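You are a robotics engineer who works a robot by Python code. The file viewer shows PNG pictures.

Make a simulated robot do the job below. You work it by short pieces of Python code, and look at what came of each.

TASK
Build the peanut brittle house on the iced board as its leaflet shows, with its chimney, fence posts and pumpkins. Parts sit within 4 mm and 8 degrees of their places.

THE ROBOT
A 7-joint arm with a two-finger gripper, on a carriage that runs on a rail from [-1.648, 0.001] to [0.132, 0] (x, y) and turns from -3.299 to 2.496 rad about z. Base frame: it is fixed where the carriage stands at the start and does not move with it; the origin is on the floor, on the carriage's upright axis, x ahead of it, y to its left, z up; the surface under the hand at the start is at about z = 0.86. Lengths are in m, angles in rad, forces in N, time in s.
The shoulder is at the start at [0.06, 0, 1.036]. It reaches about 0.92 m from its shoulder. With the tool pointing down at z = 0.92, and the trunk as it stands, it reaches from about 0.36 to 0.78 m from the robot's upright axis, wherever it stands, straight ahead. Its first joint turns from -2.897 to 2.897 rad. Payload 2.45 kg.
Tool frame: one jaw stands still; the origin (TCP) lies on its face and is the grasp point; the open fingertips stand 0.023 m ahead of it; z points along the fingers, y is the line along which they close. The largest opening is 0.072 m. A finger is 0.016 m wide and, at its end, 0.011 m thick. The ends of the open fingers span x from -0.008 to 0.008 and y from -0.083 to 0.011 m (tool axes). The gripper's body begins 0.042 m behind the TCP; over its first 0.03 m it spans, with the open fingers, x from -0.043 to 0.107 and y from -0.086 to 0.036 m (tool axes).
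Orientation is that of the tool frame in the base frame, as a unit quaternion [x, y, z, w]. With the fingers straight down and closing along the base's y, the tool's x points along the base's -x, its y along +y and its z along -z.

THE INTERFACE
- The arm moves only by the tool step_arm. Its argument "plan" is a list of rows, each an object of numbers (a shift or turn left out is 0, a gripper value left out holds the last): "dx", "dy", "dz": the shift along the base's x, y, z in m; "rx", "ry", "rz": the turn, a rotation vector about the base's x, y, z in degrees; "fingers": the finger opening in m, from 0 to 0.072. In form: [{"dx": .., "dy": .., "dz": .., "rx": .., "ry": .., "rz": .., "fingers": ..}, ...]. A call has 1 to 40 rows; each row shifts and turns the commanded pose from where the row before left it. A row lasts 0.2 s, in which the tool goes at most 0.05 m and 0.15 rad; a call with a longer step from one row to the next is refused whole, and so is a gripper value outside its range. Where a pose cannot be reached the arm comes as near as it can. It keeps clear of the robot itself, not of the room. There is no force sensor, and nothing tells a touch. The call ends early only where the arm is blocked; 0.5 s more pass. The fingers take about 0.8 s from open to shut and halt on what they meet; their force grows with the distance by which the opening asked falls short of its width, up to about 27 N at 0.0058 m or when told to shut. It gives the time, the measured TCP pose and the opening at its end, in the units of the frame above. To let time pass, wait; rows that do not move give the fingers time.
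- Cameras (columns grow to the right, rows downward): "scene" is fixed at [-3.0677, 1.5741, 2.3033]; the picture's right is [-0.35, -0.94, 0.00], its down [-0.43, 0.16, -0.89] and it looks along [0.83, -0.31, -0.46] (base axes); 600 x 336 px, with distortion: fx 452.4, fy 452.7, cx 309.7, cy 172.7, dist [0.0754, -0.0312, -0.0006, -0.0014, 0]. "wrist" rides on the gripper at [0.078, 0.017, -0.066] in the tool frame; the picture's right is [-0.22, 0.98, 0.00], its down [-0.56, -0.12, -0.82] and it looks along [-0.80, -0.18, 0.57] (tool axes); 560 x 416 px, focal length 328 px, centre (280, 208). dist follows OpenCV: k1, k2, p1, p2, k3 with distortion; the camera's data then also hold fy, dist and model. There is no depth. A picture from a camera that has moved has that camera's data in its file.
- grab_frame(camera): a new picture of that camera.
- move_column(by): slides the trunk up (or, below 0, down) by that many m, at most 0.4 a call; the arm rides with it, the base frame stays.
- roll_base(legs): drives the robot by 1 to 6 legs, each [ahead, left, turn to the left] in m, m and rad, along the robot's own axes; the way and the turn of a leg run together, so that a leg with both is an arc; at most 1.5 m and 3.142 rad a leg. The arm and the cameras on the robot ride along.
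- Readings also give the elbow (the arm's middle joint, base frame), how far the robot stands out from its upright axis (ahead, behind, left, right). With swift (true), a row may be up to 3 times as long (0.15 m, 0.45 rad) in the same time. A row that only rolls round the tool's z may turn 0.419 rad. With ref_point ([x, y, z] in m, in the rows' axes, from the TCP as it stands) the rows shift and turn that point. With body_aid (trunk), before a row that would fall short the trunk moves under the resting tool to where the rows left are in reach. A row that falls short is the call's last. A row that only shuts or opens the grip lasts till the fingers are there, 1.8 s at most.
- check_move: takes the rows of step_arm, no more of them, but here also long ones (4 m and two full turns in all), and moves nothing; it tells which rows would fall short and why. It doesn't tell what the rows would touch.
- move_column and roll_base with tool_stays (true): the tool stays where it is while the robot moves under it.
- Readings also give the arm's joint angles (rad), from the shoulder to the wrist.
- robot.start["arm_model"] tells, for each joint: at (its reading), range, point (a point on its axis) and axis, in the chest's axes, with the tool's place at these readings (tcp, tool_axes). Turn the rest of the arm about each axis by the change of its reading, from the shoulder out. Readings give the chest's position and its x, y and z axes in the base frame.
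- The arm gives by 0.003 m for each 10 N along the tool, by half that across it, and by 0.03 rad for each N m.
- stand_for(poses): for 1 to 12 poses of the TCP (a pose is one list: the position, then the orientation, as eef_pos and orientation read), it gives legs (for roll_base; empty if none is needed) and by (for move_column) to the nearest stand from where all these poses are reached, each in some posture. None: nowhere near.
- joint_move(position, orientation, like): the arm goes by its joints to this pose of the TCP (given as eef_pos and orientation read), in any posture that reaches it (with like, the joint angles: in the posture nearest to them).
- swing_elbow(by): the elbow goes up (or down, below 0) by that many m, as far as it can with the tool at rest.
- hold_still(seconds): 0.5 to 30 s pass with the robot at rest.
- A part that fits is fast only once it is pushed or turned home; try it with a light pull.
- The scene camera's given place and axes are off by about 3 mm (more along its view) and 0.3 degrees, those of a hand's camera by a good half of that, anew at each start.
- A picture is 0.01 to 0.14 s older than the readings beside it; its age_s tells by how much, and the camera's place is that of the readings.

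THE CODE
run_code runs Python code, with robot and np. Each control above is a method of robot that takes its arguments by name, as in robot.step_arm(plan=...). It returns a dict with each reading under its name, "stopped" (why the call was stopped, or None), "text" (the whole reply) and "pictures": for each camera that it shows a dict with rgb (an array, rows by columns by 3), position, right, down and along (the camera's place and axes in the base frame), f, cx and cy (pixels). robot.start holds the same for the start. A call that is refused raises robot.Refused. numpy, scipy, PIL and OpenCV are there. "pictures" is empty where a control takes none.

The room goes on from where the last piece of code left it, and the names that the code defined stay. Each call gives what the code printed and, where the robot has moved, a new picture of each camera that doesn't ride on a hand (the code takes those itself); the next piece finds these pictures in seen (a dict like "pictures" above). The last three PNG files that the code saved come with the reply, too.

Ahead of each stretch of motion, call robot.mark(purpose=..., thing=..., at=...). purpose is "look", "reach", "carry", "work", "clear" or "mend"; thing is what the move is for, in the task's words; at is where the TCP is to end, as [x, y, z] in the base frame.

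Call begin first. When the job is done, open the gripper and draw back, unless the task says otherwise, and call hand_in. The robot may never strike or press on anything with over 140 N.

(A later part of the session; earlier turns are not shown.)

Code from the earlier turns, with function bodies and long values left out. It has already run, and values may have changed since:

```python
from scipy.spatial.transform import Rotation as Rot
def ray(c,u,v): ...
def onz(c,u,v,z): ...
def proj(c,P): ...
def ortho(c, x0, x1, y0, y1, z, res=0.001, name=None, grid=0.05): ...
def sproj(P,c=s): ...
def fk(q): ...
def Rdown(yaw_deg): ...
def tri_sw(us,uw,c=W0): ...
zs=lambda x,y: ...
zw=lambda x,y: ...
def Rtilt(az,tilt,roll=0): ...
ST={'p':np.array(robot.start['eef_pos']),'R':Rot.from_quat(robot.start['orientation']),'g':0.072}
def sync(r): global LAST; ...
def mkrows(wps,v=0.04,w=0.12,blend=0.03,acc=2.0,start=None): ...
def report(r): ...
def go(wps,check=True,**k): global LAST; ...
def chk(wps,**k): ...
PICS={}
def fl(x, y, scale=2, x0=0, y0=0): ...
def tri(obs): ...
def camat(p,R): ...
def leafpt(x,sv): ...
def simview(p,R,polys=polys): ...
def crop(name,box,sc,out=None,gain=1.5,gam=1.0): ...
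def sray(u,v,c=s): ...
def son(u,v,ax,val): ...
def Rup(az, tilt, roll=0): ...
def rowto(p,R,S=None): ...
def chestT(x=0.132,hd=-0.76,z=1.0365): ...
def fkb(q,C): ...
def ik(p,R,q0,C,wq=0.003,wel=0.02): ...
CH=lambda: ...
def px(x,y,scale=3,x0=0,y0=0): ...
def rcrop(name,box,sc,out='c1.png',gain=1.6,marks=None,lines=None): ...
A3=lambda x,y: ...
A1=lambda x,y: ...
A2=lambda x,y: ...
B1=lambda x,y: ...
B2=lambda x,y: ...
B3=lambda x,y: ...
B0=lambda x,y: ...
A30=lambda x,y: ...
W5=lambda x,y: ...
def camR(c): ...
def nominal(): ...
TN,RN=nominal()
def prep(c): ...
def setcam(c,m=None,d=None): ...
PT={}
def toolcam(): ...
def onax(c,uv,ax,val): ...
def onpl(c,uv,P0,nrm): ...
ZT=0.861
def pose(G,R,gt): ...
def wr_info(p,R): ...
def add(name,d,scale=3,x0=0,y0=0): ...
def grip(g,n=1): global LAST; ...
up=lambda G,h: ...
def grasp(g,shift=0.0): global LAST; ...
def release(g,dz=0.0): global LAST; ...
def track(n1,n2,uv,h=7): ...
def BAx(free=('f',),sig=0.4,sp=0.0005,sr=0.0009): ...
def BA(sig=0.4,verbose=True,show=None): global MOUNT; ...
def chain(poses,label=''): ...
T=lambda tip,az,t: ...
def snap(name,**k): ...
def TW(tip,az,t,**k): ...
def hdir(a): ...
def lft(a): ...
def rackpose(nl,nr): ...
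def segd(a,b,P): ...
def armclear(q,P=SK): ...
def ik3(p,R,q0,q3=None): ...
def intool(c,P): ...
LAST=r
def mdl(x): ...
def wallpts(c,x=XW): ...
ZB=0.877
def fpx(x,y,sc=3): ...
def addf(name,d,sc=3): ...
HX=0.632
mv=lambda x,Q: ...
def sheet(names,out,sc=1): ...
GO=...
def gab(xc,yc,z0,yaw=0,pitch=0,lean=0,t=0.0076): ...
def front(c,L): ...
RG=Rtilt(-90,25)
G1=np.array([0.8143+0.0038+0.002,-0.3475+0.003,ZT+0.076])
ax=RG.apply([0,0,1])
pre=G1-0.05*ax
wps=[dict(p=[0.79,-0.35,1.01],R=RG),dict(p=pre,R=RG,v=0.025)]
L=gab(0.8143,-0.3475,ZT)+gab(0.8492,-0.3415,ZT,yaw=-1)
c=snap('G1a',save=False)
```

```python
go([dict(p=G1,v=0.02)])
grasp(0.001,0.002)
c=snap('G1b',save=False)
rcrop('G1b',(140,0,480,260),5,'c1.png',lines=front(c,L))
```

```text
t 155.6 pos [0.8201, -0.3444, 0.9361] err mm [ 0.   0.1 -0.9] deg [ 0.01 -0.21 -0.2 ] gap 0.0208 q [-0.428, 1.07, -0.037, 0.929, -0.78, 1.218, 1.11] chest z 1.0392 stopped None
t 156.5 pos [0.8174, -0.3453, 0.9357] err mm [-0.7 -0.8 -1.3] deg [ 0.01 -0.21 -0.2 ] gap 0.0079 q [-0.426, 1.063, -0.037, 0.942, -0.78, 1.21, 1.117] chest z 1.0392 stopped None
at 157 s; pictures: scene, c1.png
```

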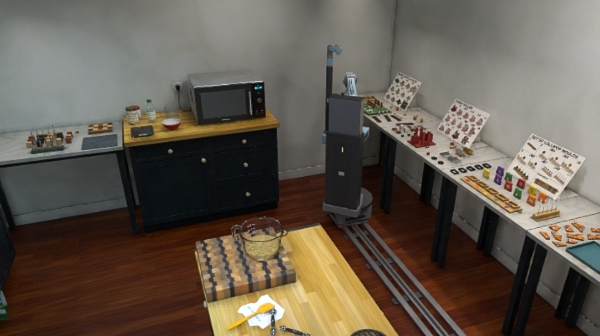

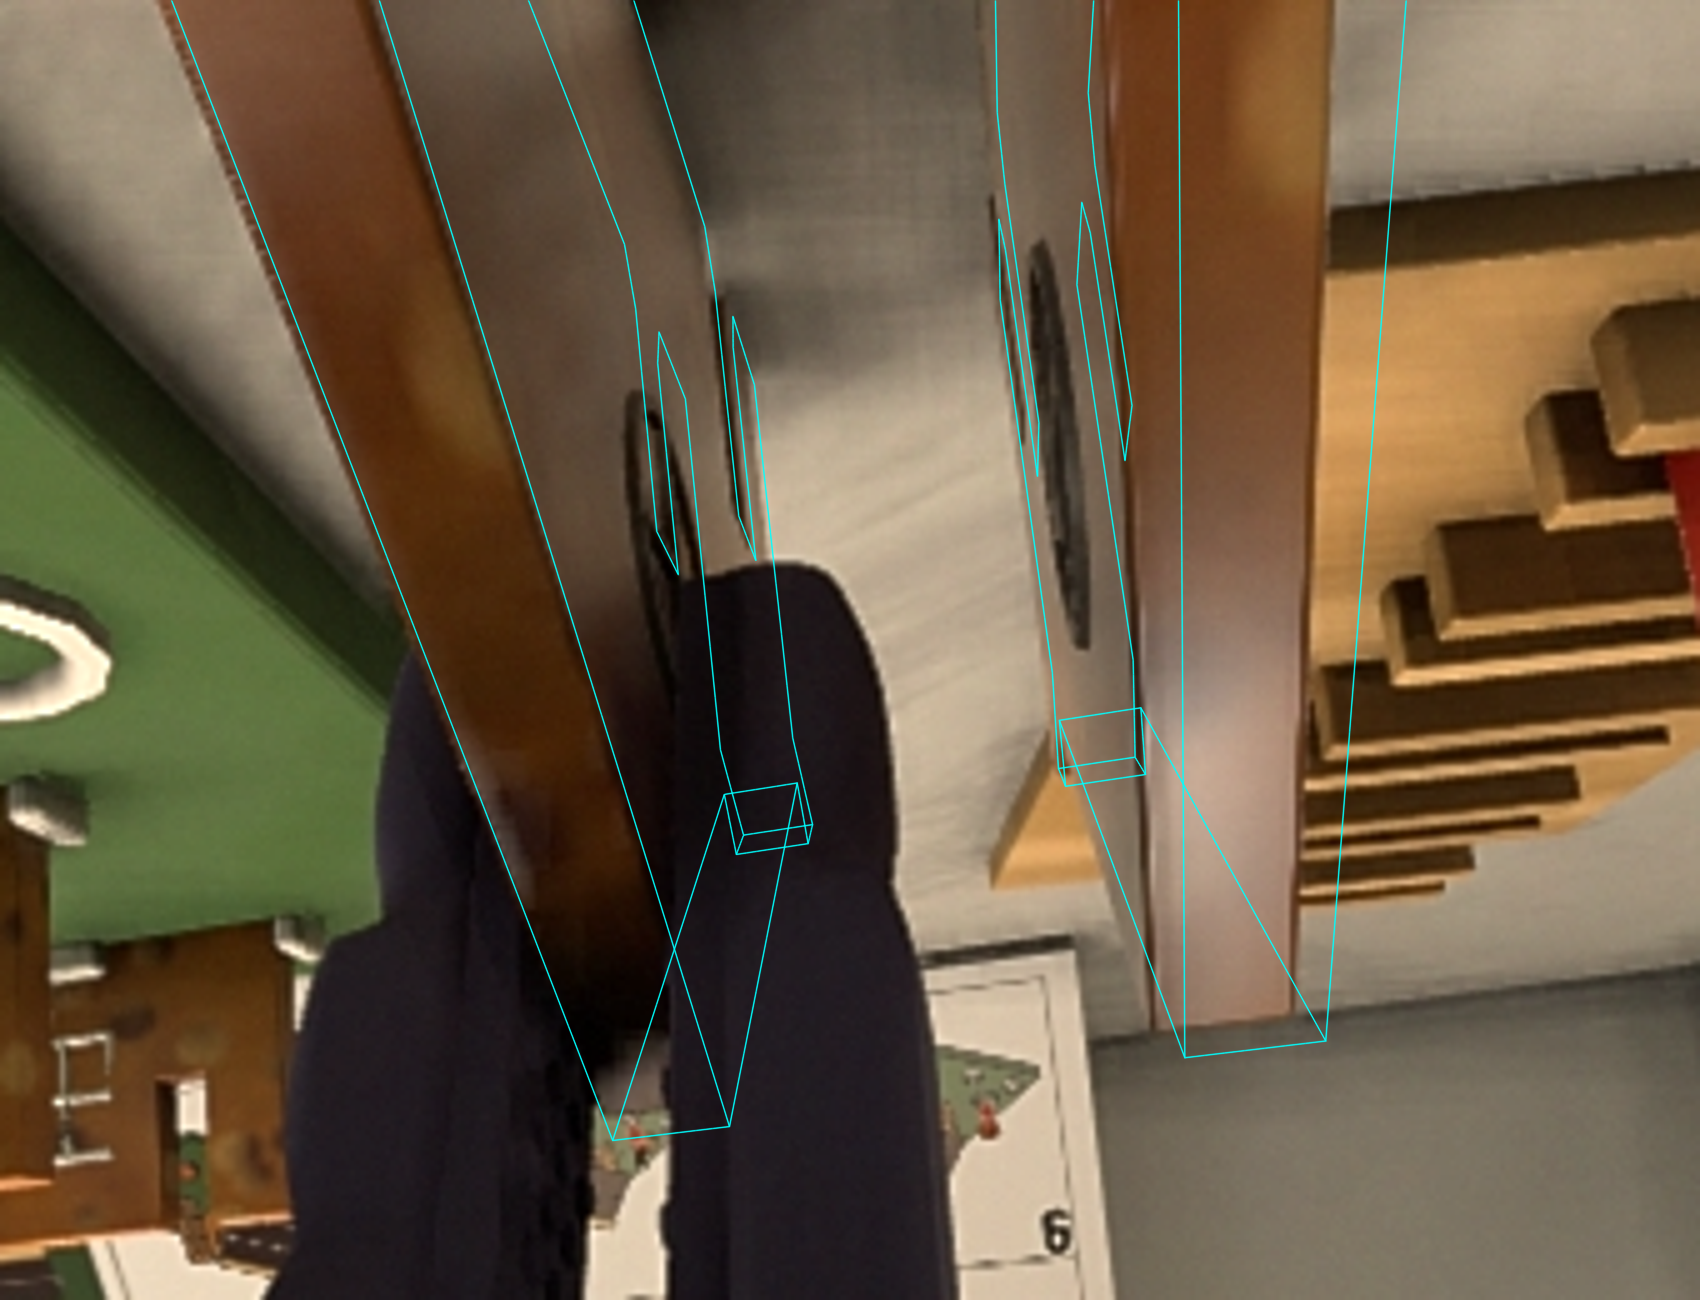

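```python
rcrop('G1b',(220,150,440,260),7,'c1.png',gain=5,lines=None)
rcrop('G1b',(240,20,380,140),9,'c2.png',gain=2.5,lines=None)
c=PICS['G1b'];print(c['ptrue'],c['tcp'],c['pos0']-c['Rm'].apply(TN),ST['p'])
```

```text
[ 0.8177 -0.3449  0.9355] [ 0.8174 -0.3453  0.9357] [ 0.8179 -0.3444  0.9354] [ 0.8181 -0.3445  0.937 ]
at 157 s; pictures: c1.png, c2.png
```

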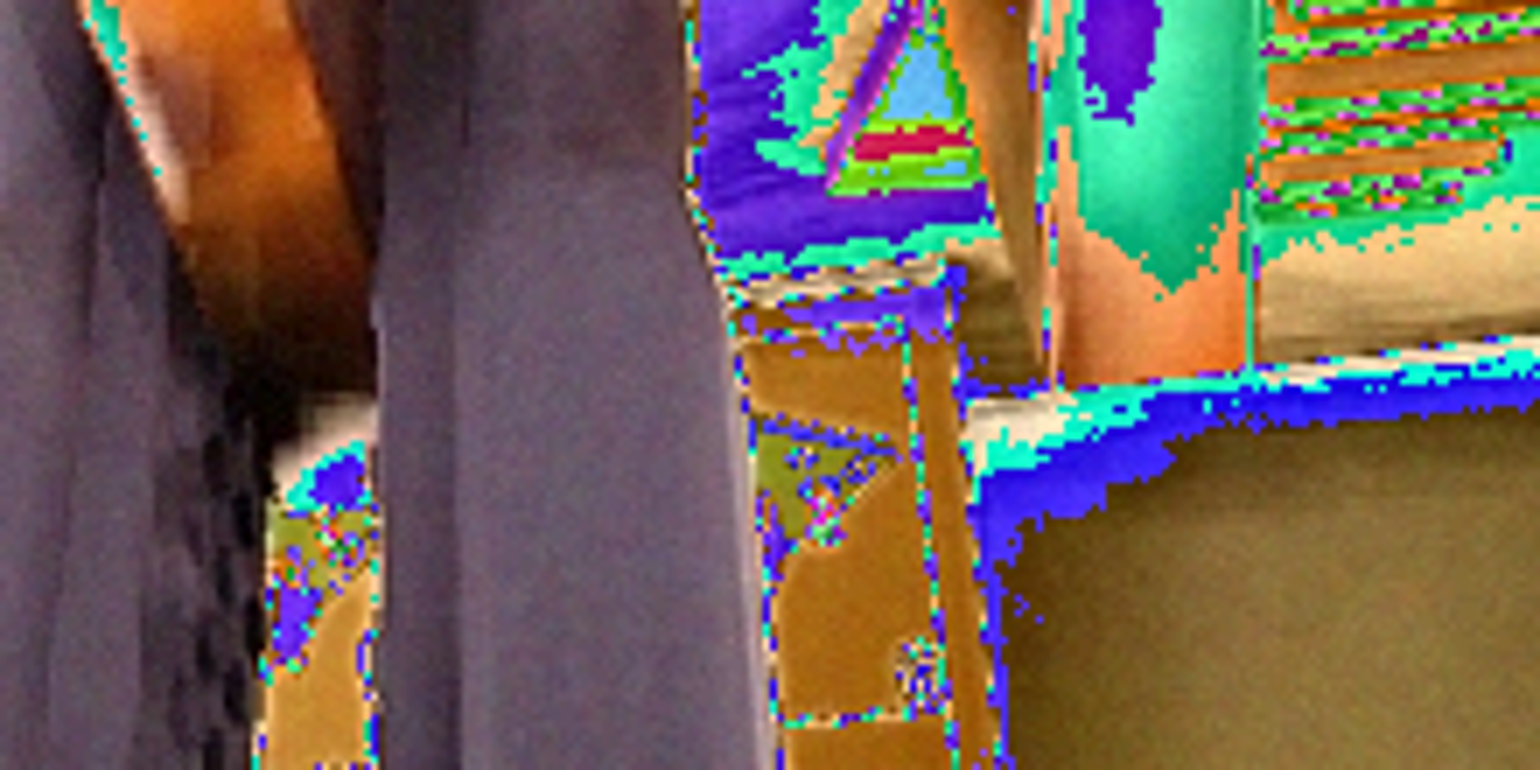

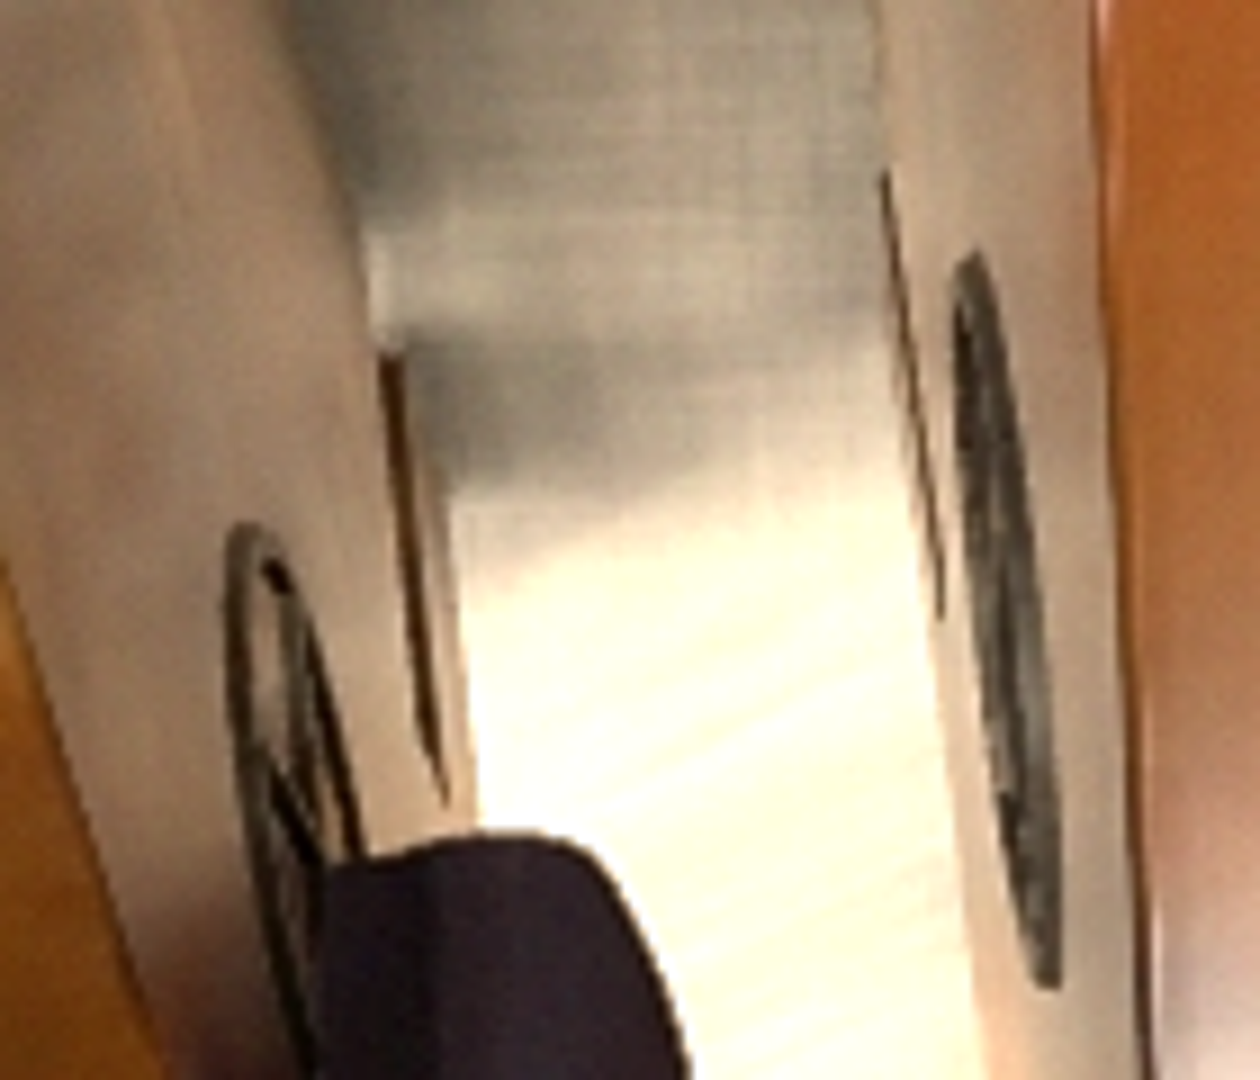

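```python
def gcrop(name,box,sc,out='c1.png',gam=0.5,lines=None,marks=None):
    c=PICS[name];raw=c['rgb'];c['rgb']=(255*(raw/255.)**gam).astype(np.uint8)
    try: I=rcrop(name,box,sc,out,1.0,marks,lines)
    finally: c['rgb']=raw
    return I
gcrop('G1b',(220,150,320,250),12,'c1.png',0.42)
c=snap('G1b2',save=False)
gcrop('G1b2',(0,0,560,310),3,'c2.png',0.6)
print(c.get('age_s'))
```

```text
0.122
at 157 s; pictures: c1.png, c2.png
```

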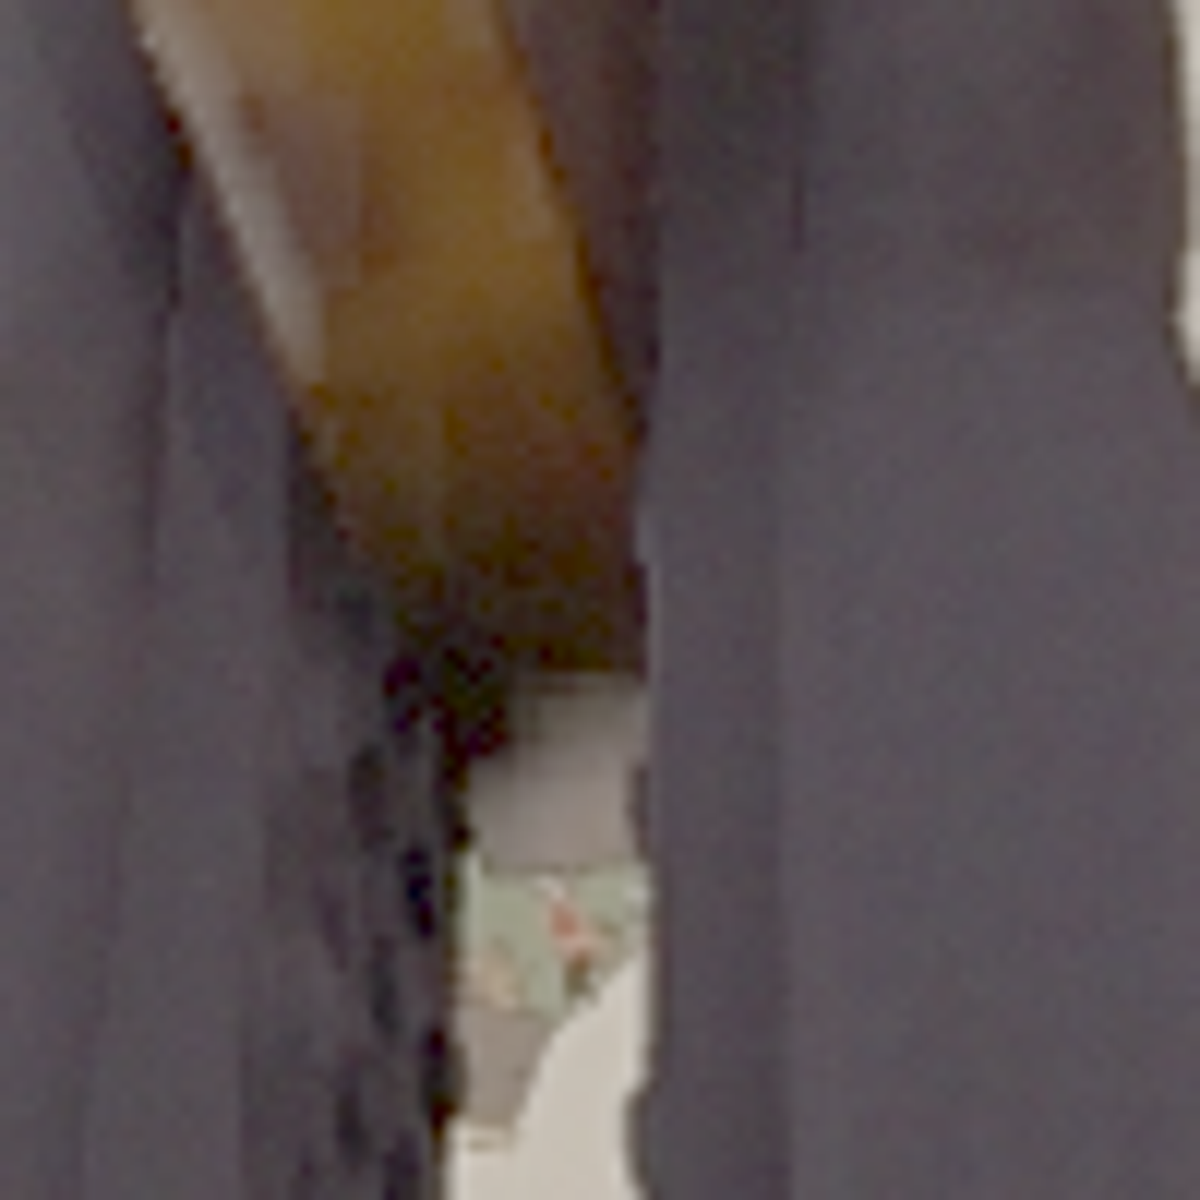

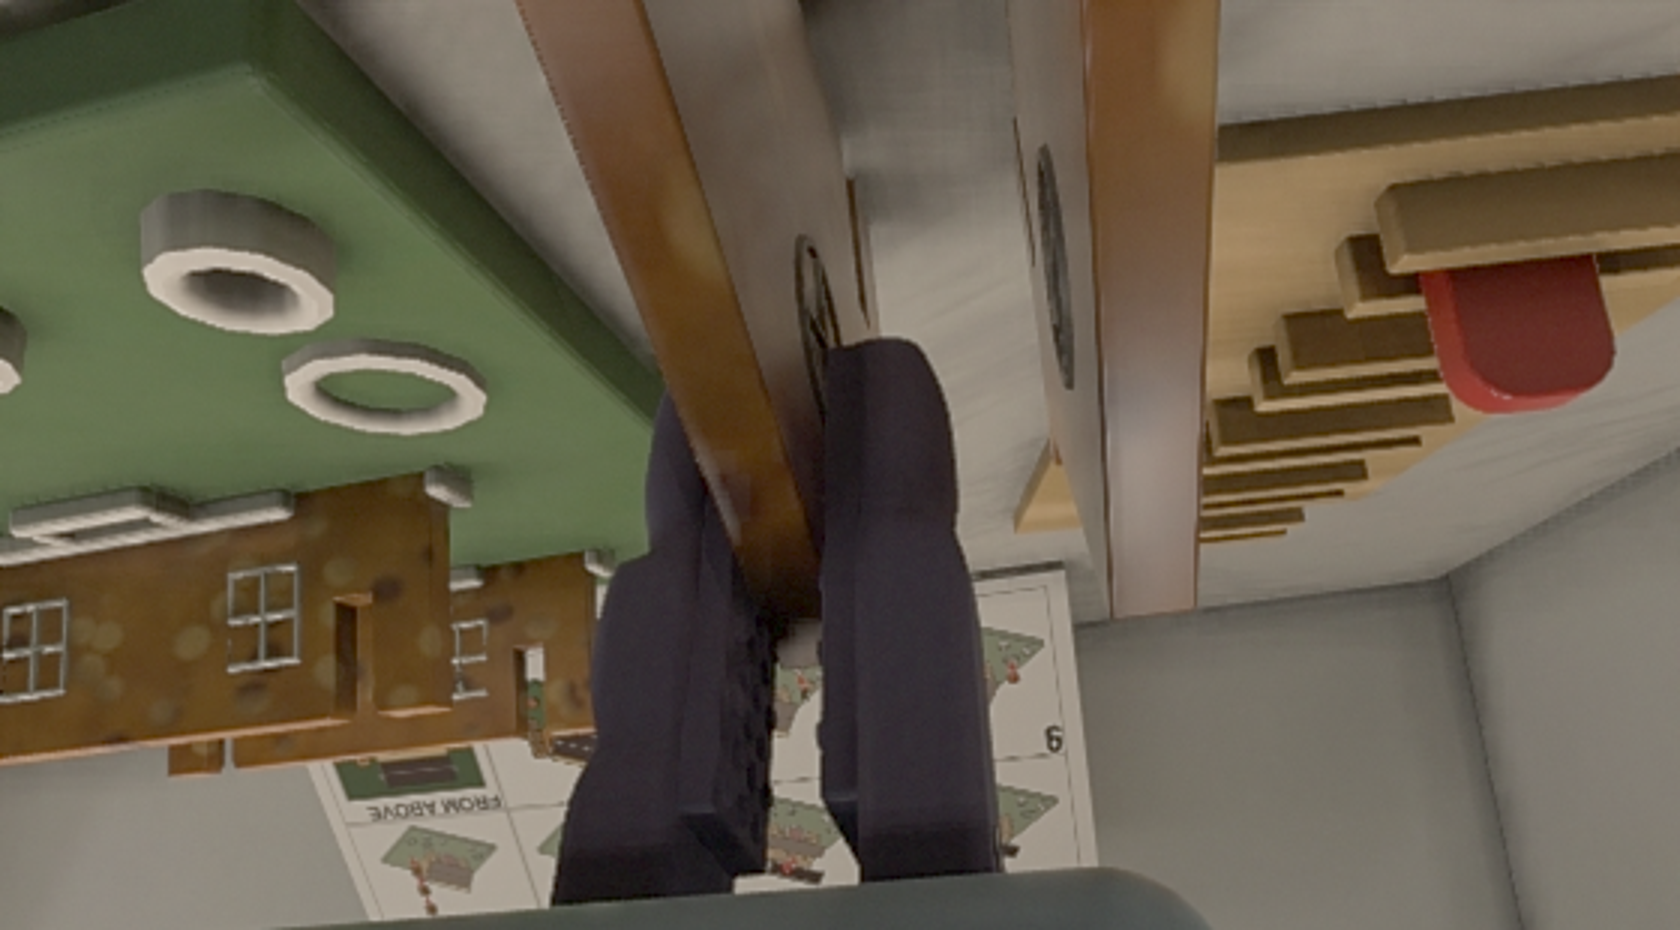

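```python
YC=-0.4839
GF=np.array([0.5778+0.0038,YC+0.003,ZB+0.076])
robot.mark(purpose='carry',thing='first gable',at=GF.tolist())
wps=[dict(p=[0.812,-0.348,1.022],b=0.035,v=0.03),dict(p=up(GF,0.064))]
go(wps,v=0.035)
c=snap('G1c',save=False)
gcrop('G1c',(0,0,560,310),3,'c2.png',0.6)
```

```text
t 159.3 pos [0.5814, -0.4808, 1.0176] err mm [-0.2  0.1  0.6] deg [-0.08 -0.15 -0.3 ] gap 0.0079 q [-0.037, 0.613, -0.023, 1.606, -0.707, 0.796, 0.991] chest z 1.036 stopped None
at 159 s; pictures: scene, c2.png
```

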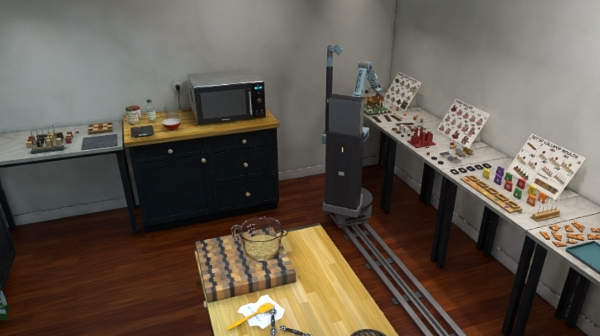

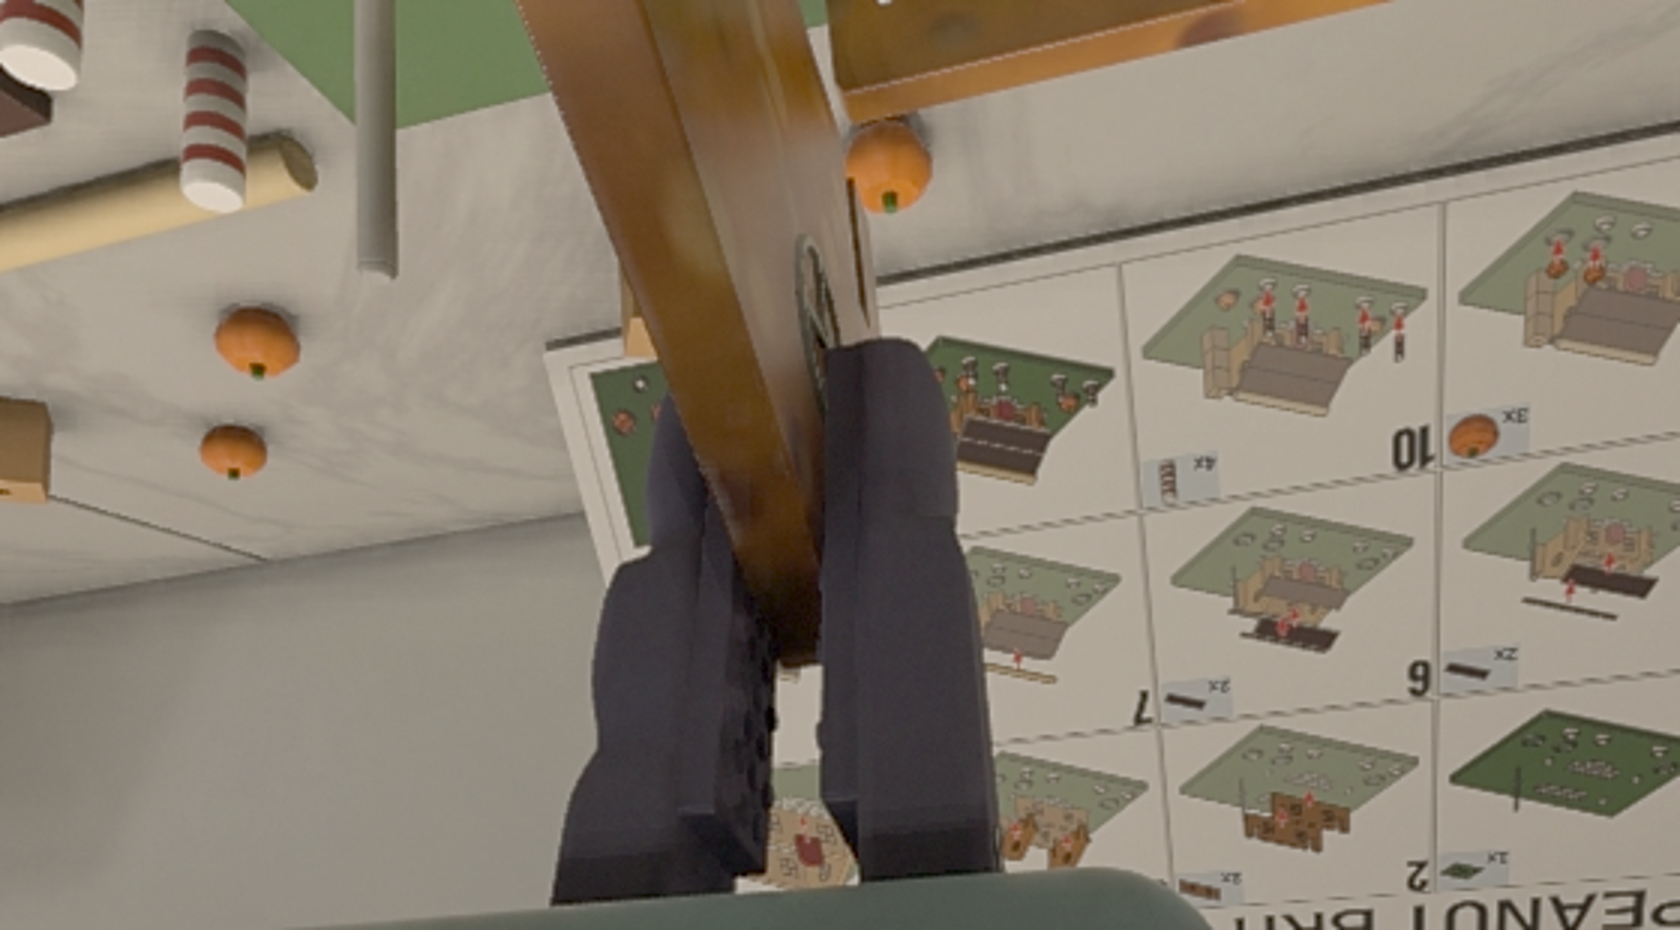

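```python
WO=np.array([(-0.0745,0),(-0.0745,0.0548),(-0.060,0.0548),(-0.059,0.052),(-0.059,0.0275),(-0.05,0.0275),(-0.05,0.052),(-0.049,0.0548),(0.049,0.0548),(0.05,0.052),(0.05,0.0275),(0.059,0.0275),(0.059,0.052),(0.060,0.0548),(0.0745,0.0548),(0.0745,0),(-0.0745,0)])
def wall(xc,yc,z0=ZB,yaw=0,t=0.0076):
    R=Rot.from_euler('z',yaw,degrees=True)
    L=[np.array([xc,yc,z0])+R.apply(np.c_[WO[:,0],np.full(len(WO),s*t/2),WO[:,1]]) for s in (-1,1)]
    return L+[np.array([L[0][k],L[1][k]]) for k in (1,2,7,8,13,14)]
LW=wall(0.6323,-0.4438)+wall(0.6323,-0.524)
c=PICS['G1c']
gcrop('G1c',(240,0,400,90),10,'c1.png',0.6,lines=front(c,LW),marks=[PT['stemA']])
gcrop('G1b',(0,150,220,280),7,'c2.png',0.6,lines=front(PICS['G1b'],LW),marks=[PT['stopFF'],PT['stopBF'],PT['ringF']])
gcrop('now0',(150,0,400,220),6,'c3.png',0.6,lines=front(PICS['now0'],LW))
```

```text
at 159 s; pictures: c1.png, c2.png, c3.png
```

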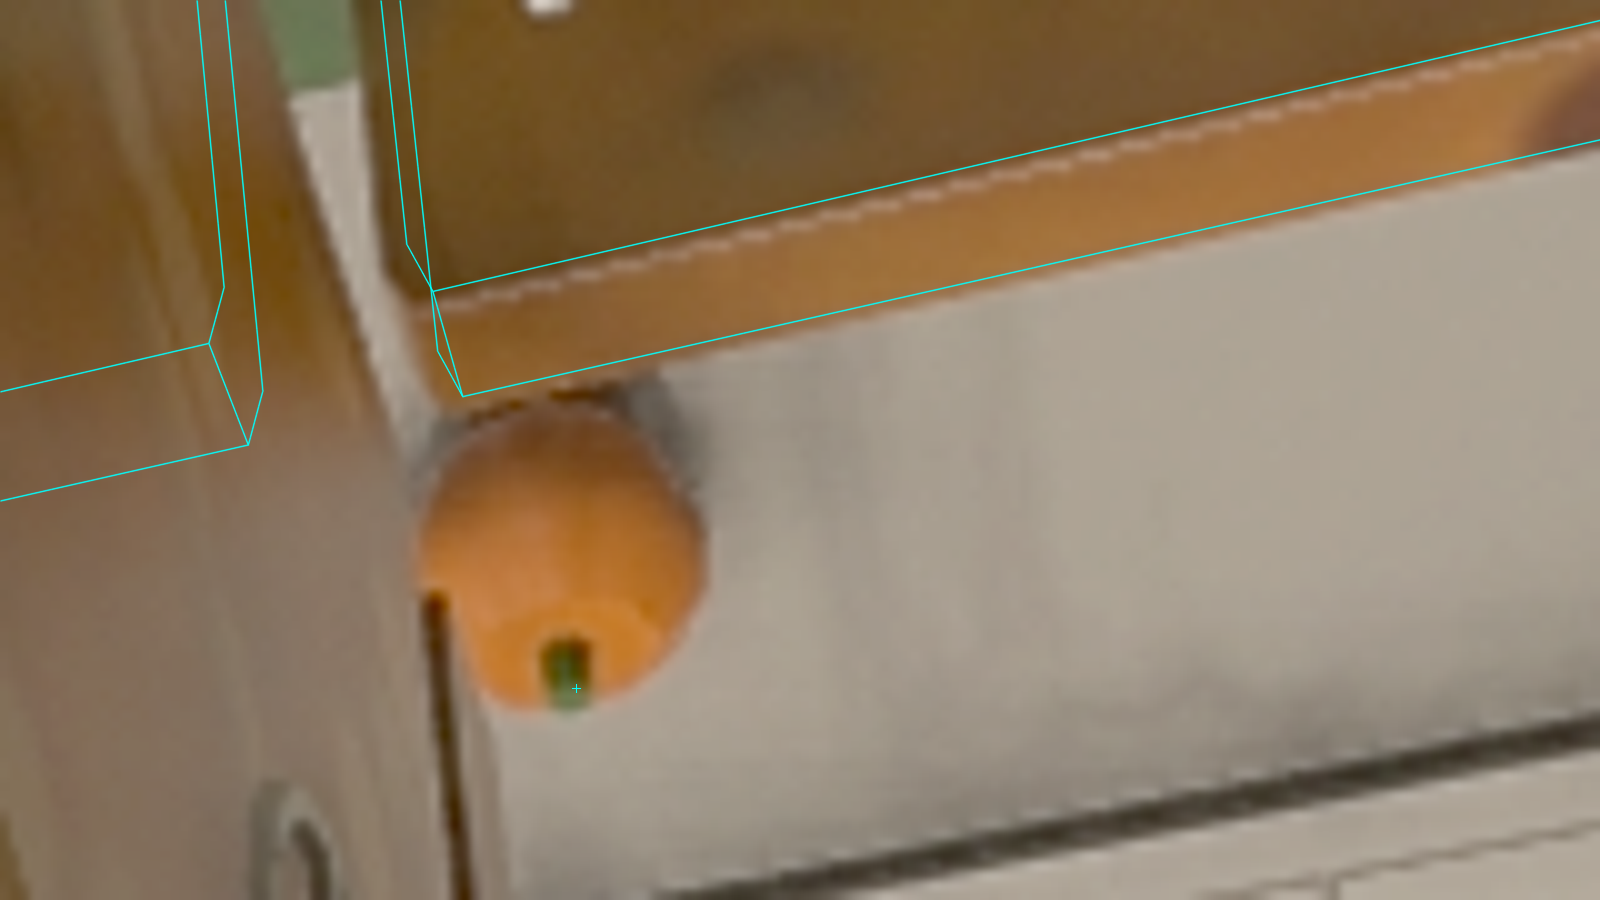

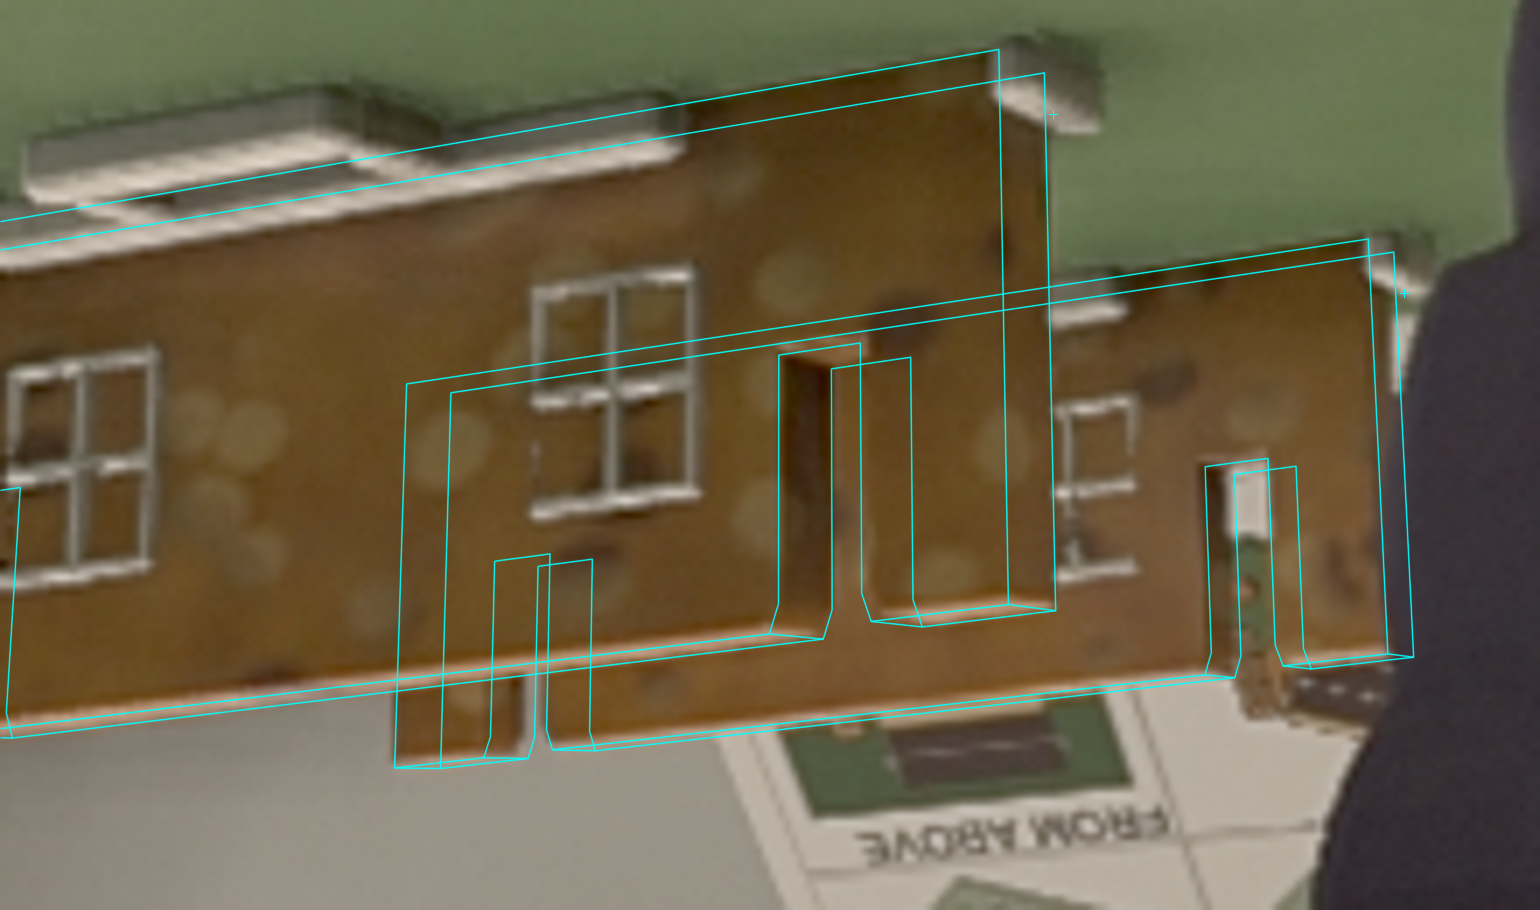

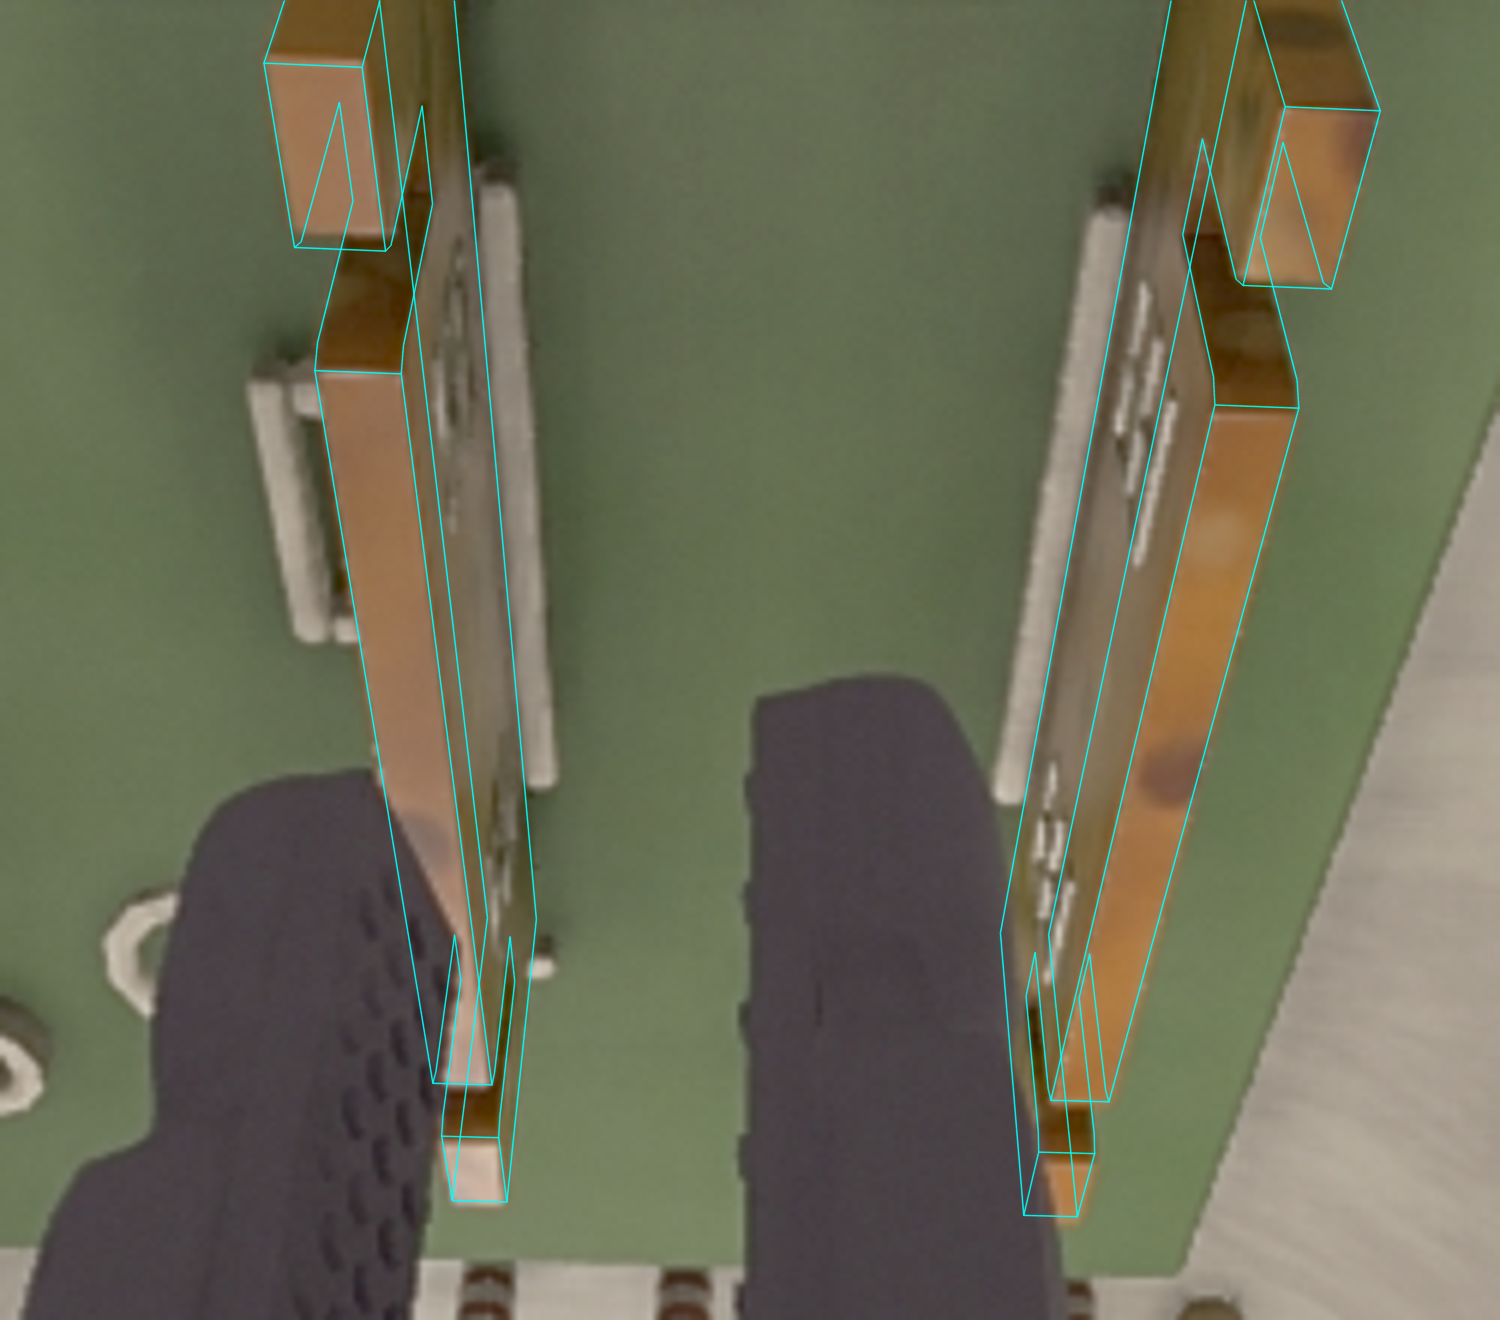

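```python
GF=np.array([0.5812,-0.4815,0.9525])
go([dict(p=up(GF,0.044),v=0.012)])
c=snap('G1d',save=False)
gcrop('G1d',(140,0,480,260),5,'c1.png',0.6,lines=front(c,LW))
```

```text
t 160.2 pos [0.5814, -0.4804, 0.9969] err mm [0.2 1.1 0.4] deg [-0.16 -0.07 -0.32] gap 0.0079 q [-0.047, 0.641, -0.037, 1.627, -0.709, 0.744, 1.037] chest z 1.0361 stopped None
at 160 s; pictures: scene, c1.png
```

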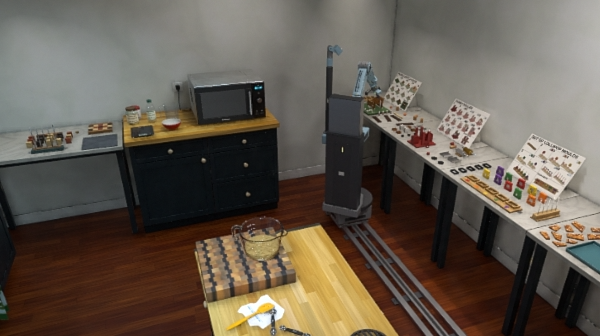

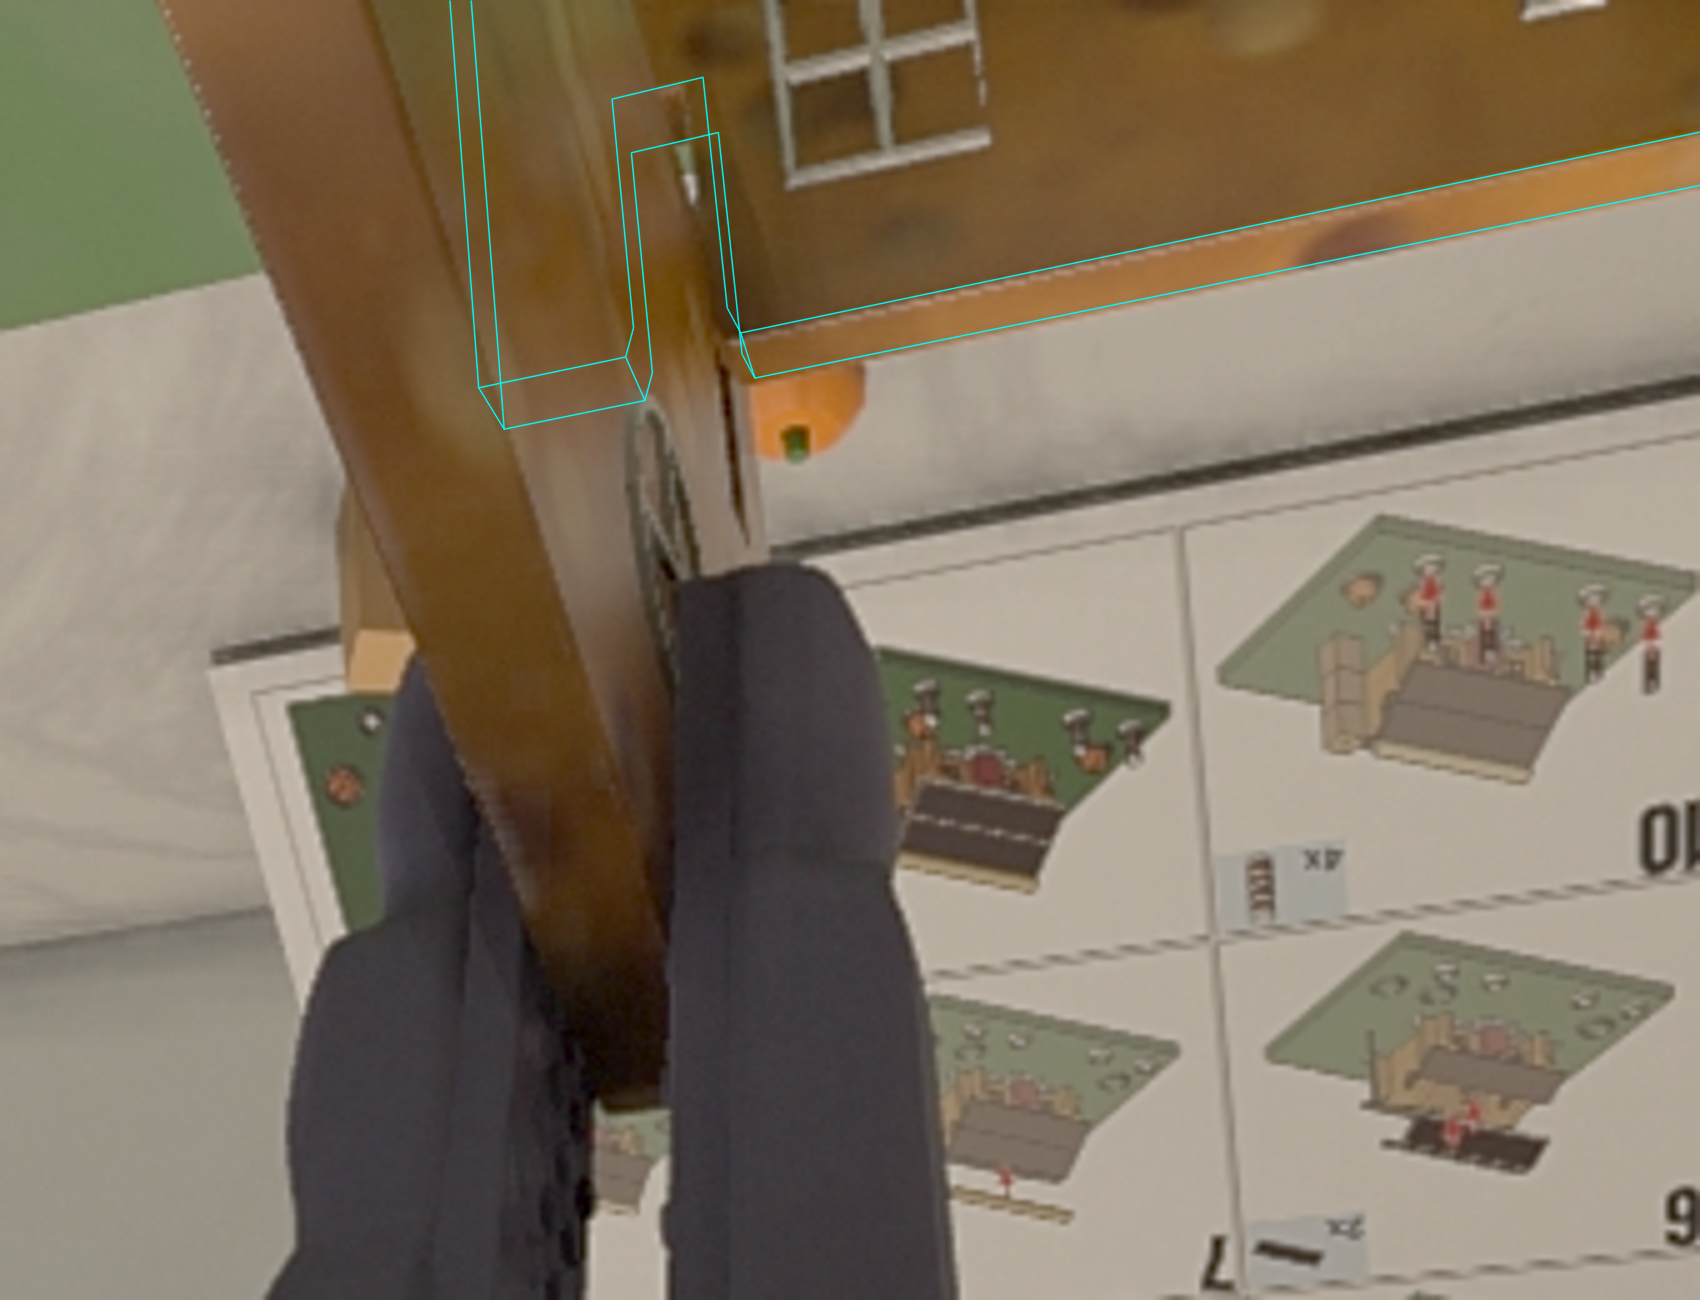

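```python
def ez(): return (np.array(LAST['eef_pos'])-ST['p'])*1000
go([dict(p=up(GF,0.019)+[-0.0003,-0.0004,0],v=0.012)])
if ez()[2]<1.6:
    go([dict(p=GF+[-0.0003,-0.0004,0],v=0.010)])
c=snap('G1e',save=False)
gcrop('G1e',(140,0,480,260),5,'c1.png',0.6,lines=front(c,LW))
```

```text
t 161.3 pos [0.5807, -0.4826, 0.9717] err mm [-0.2 -0.7  0.2] deg [-0.08 -0.15 -0.3 ] gap 0.0079 q [-0.056, 0.675, -0.054, 1.648, -0.71, 0.681, 1.084] chest z 1.0361 stopped None
t 162.3 pos [0.5809, -0.4819, 0.9535] err mm [-0.  0.  1.] deg [-0.07 -0.29 -0.18] gap 0.0079 q [-0.068, 0.702, -0.07, 1.66, -0.712, 0.637, 1.122] chest z 1.0362 stopped None
at 162 s; pictures: scene, c1.png
```

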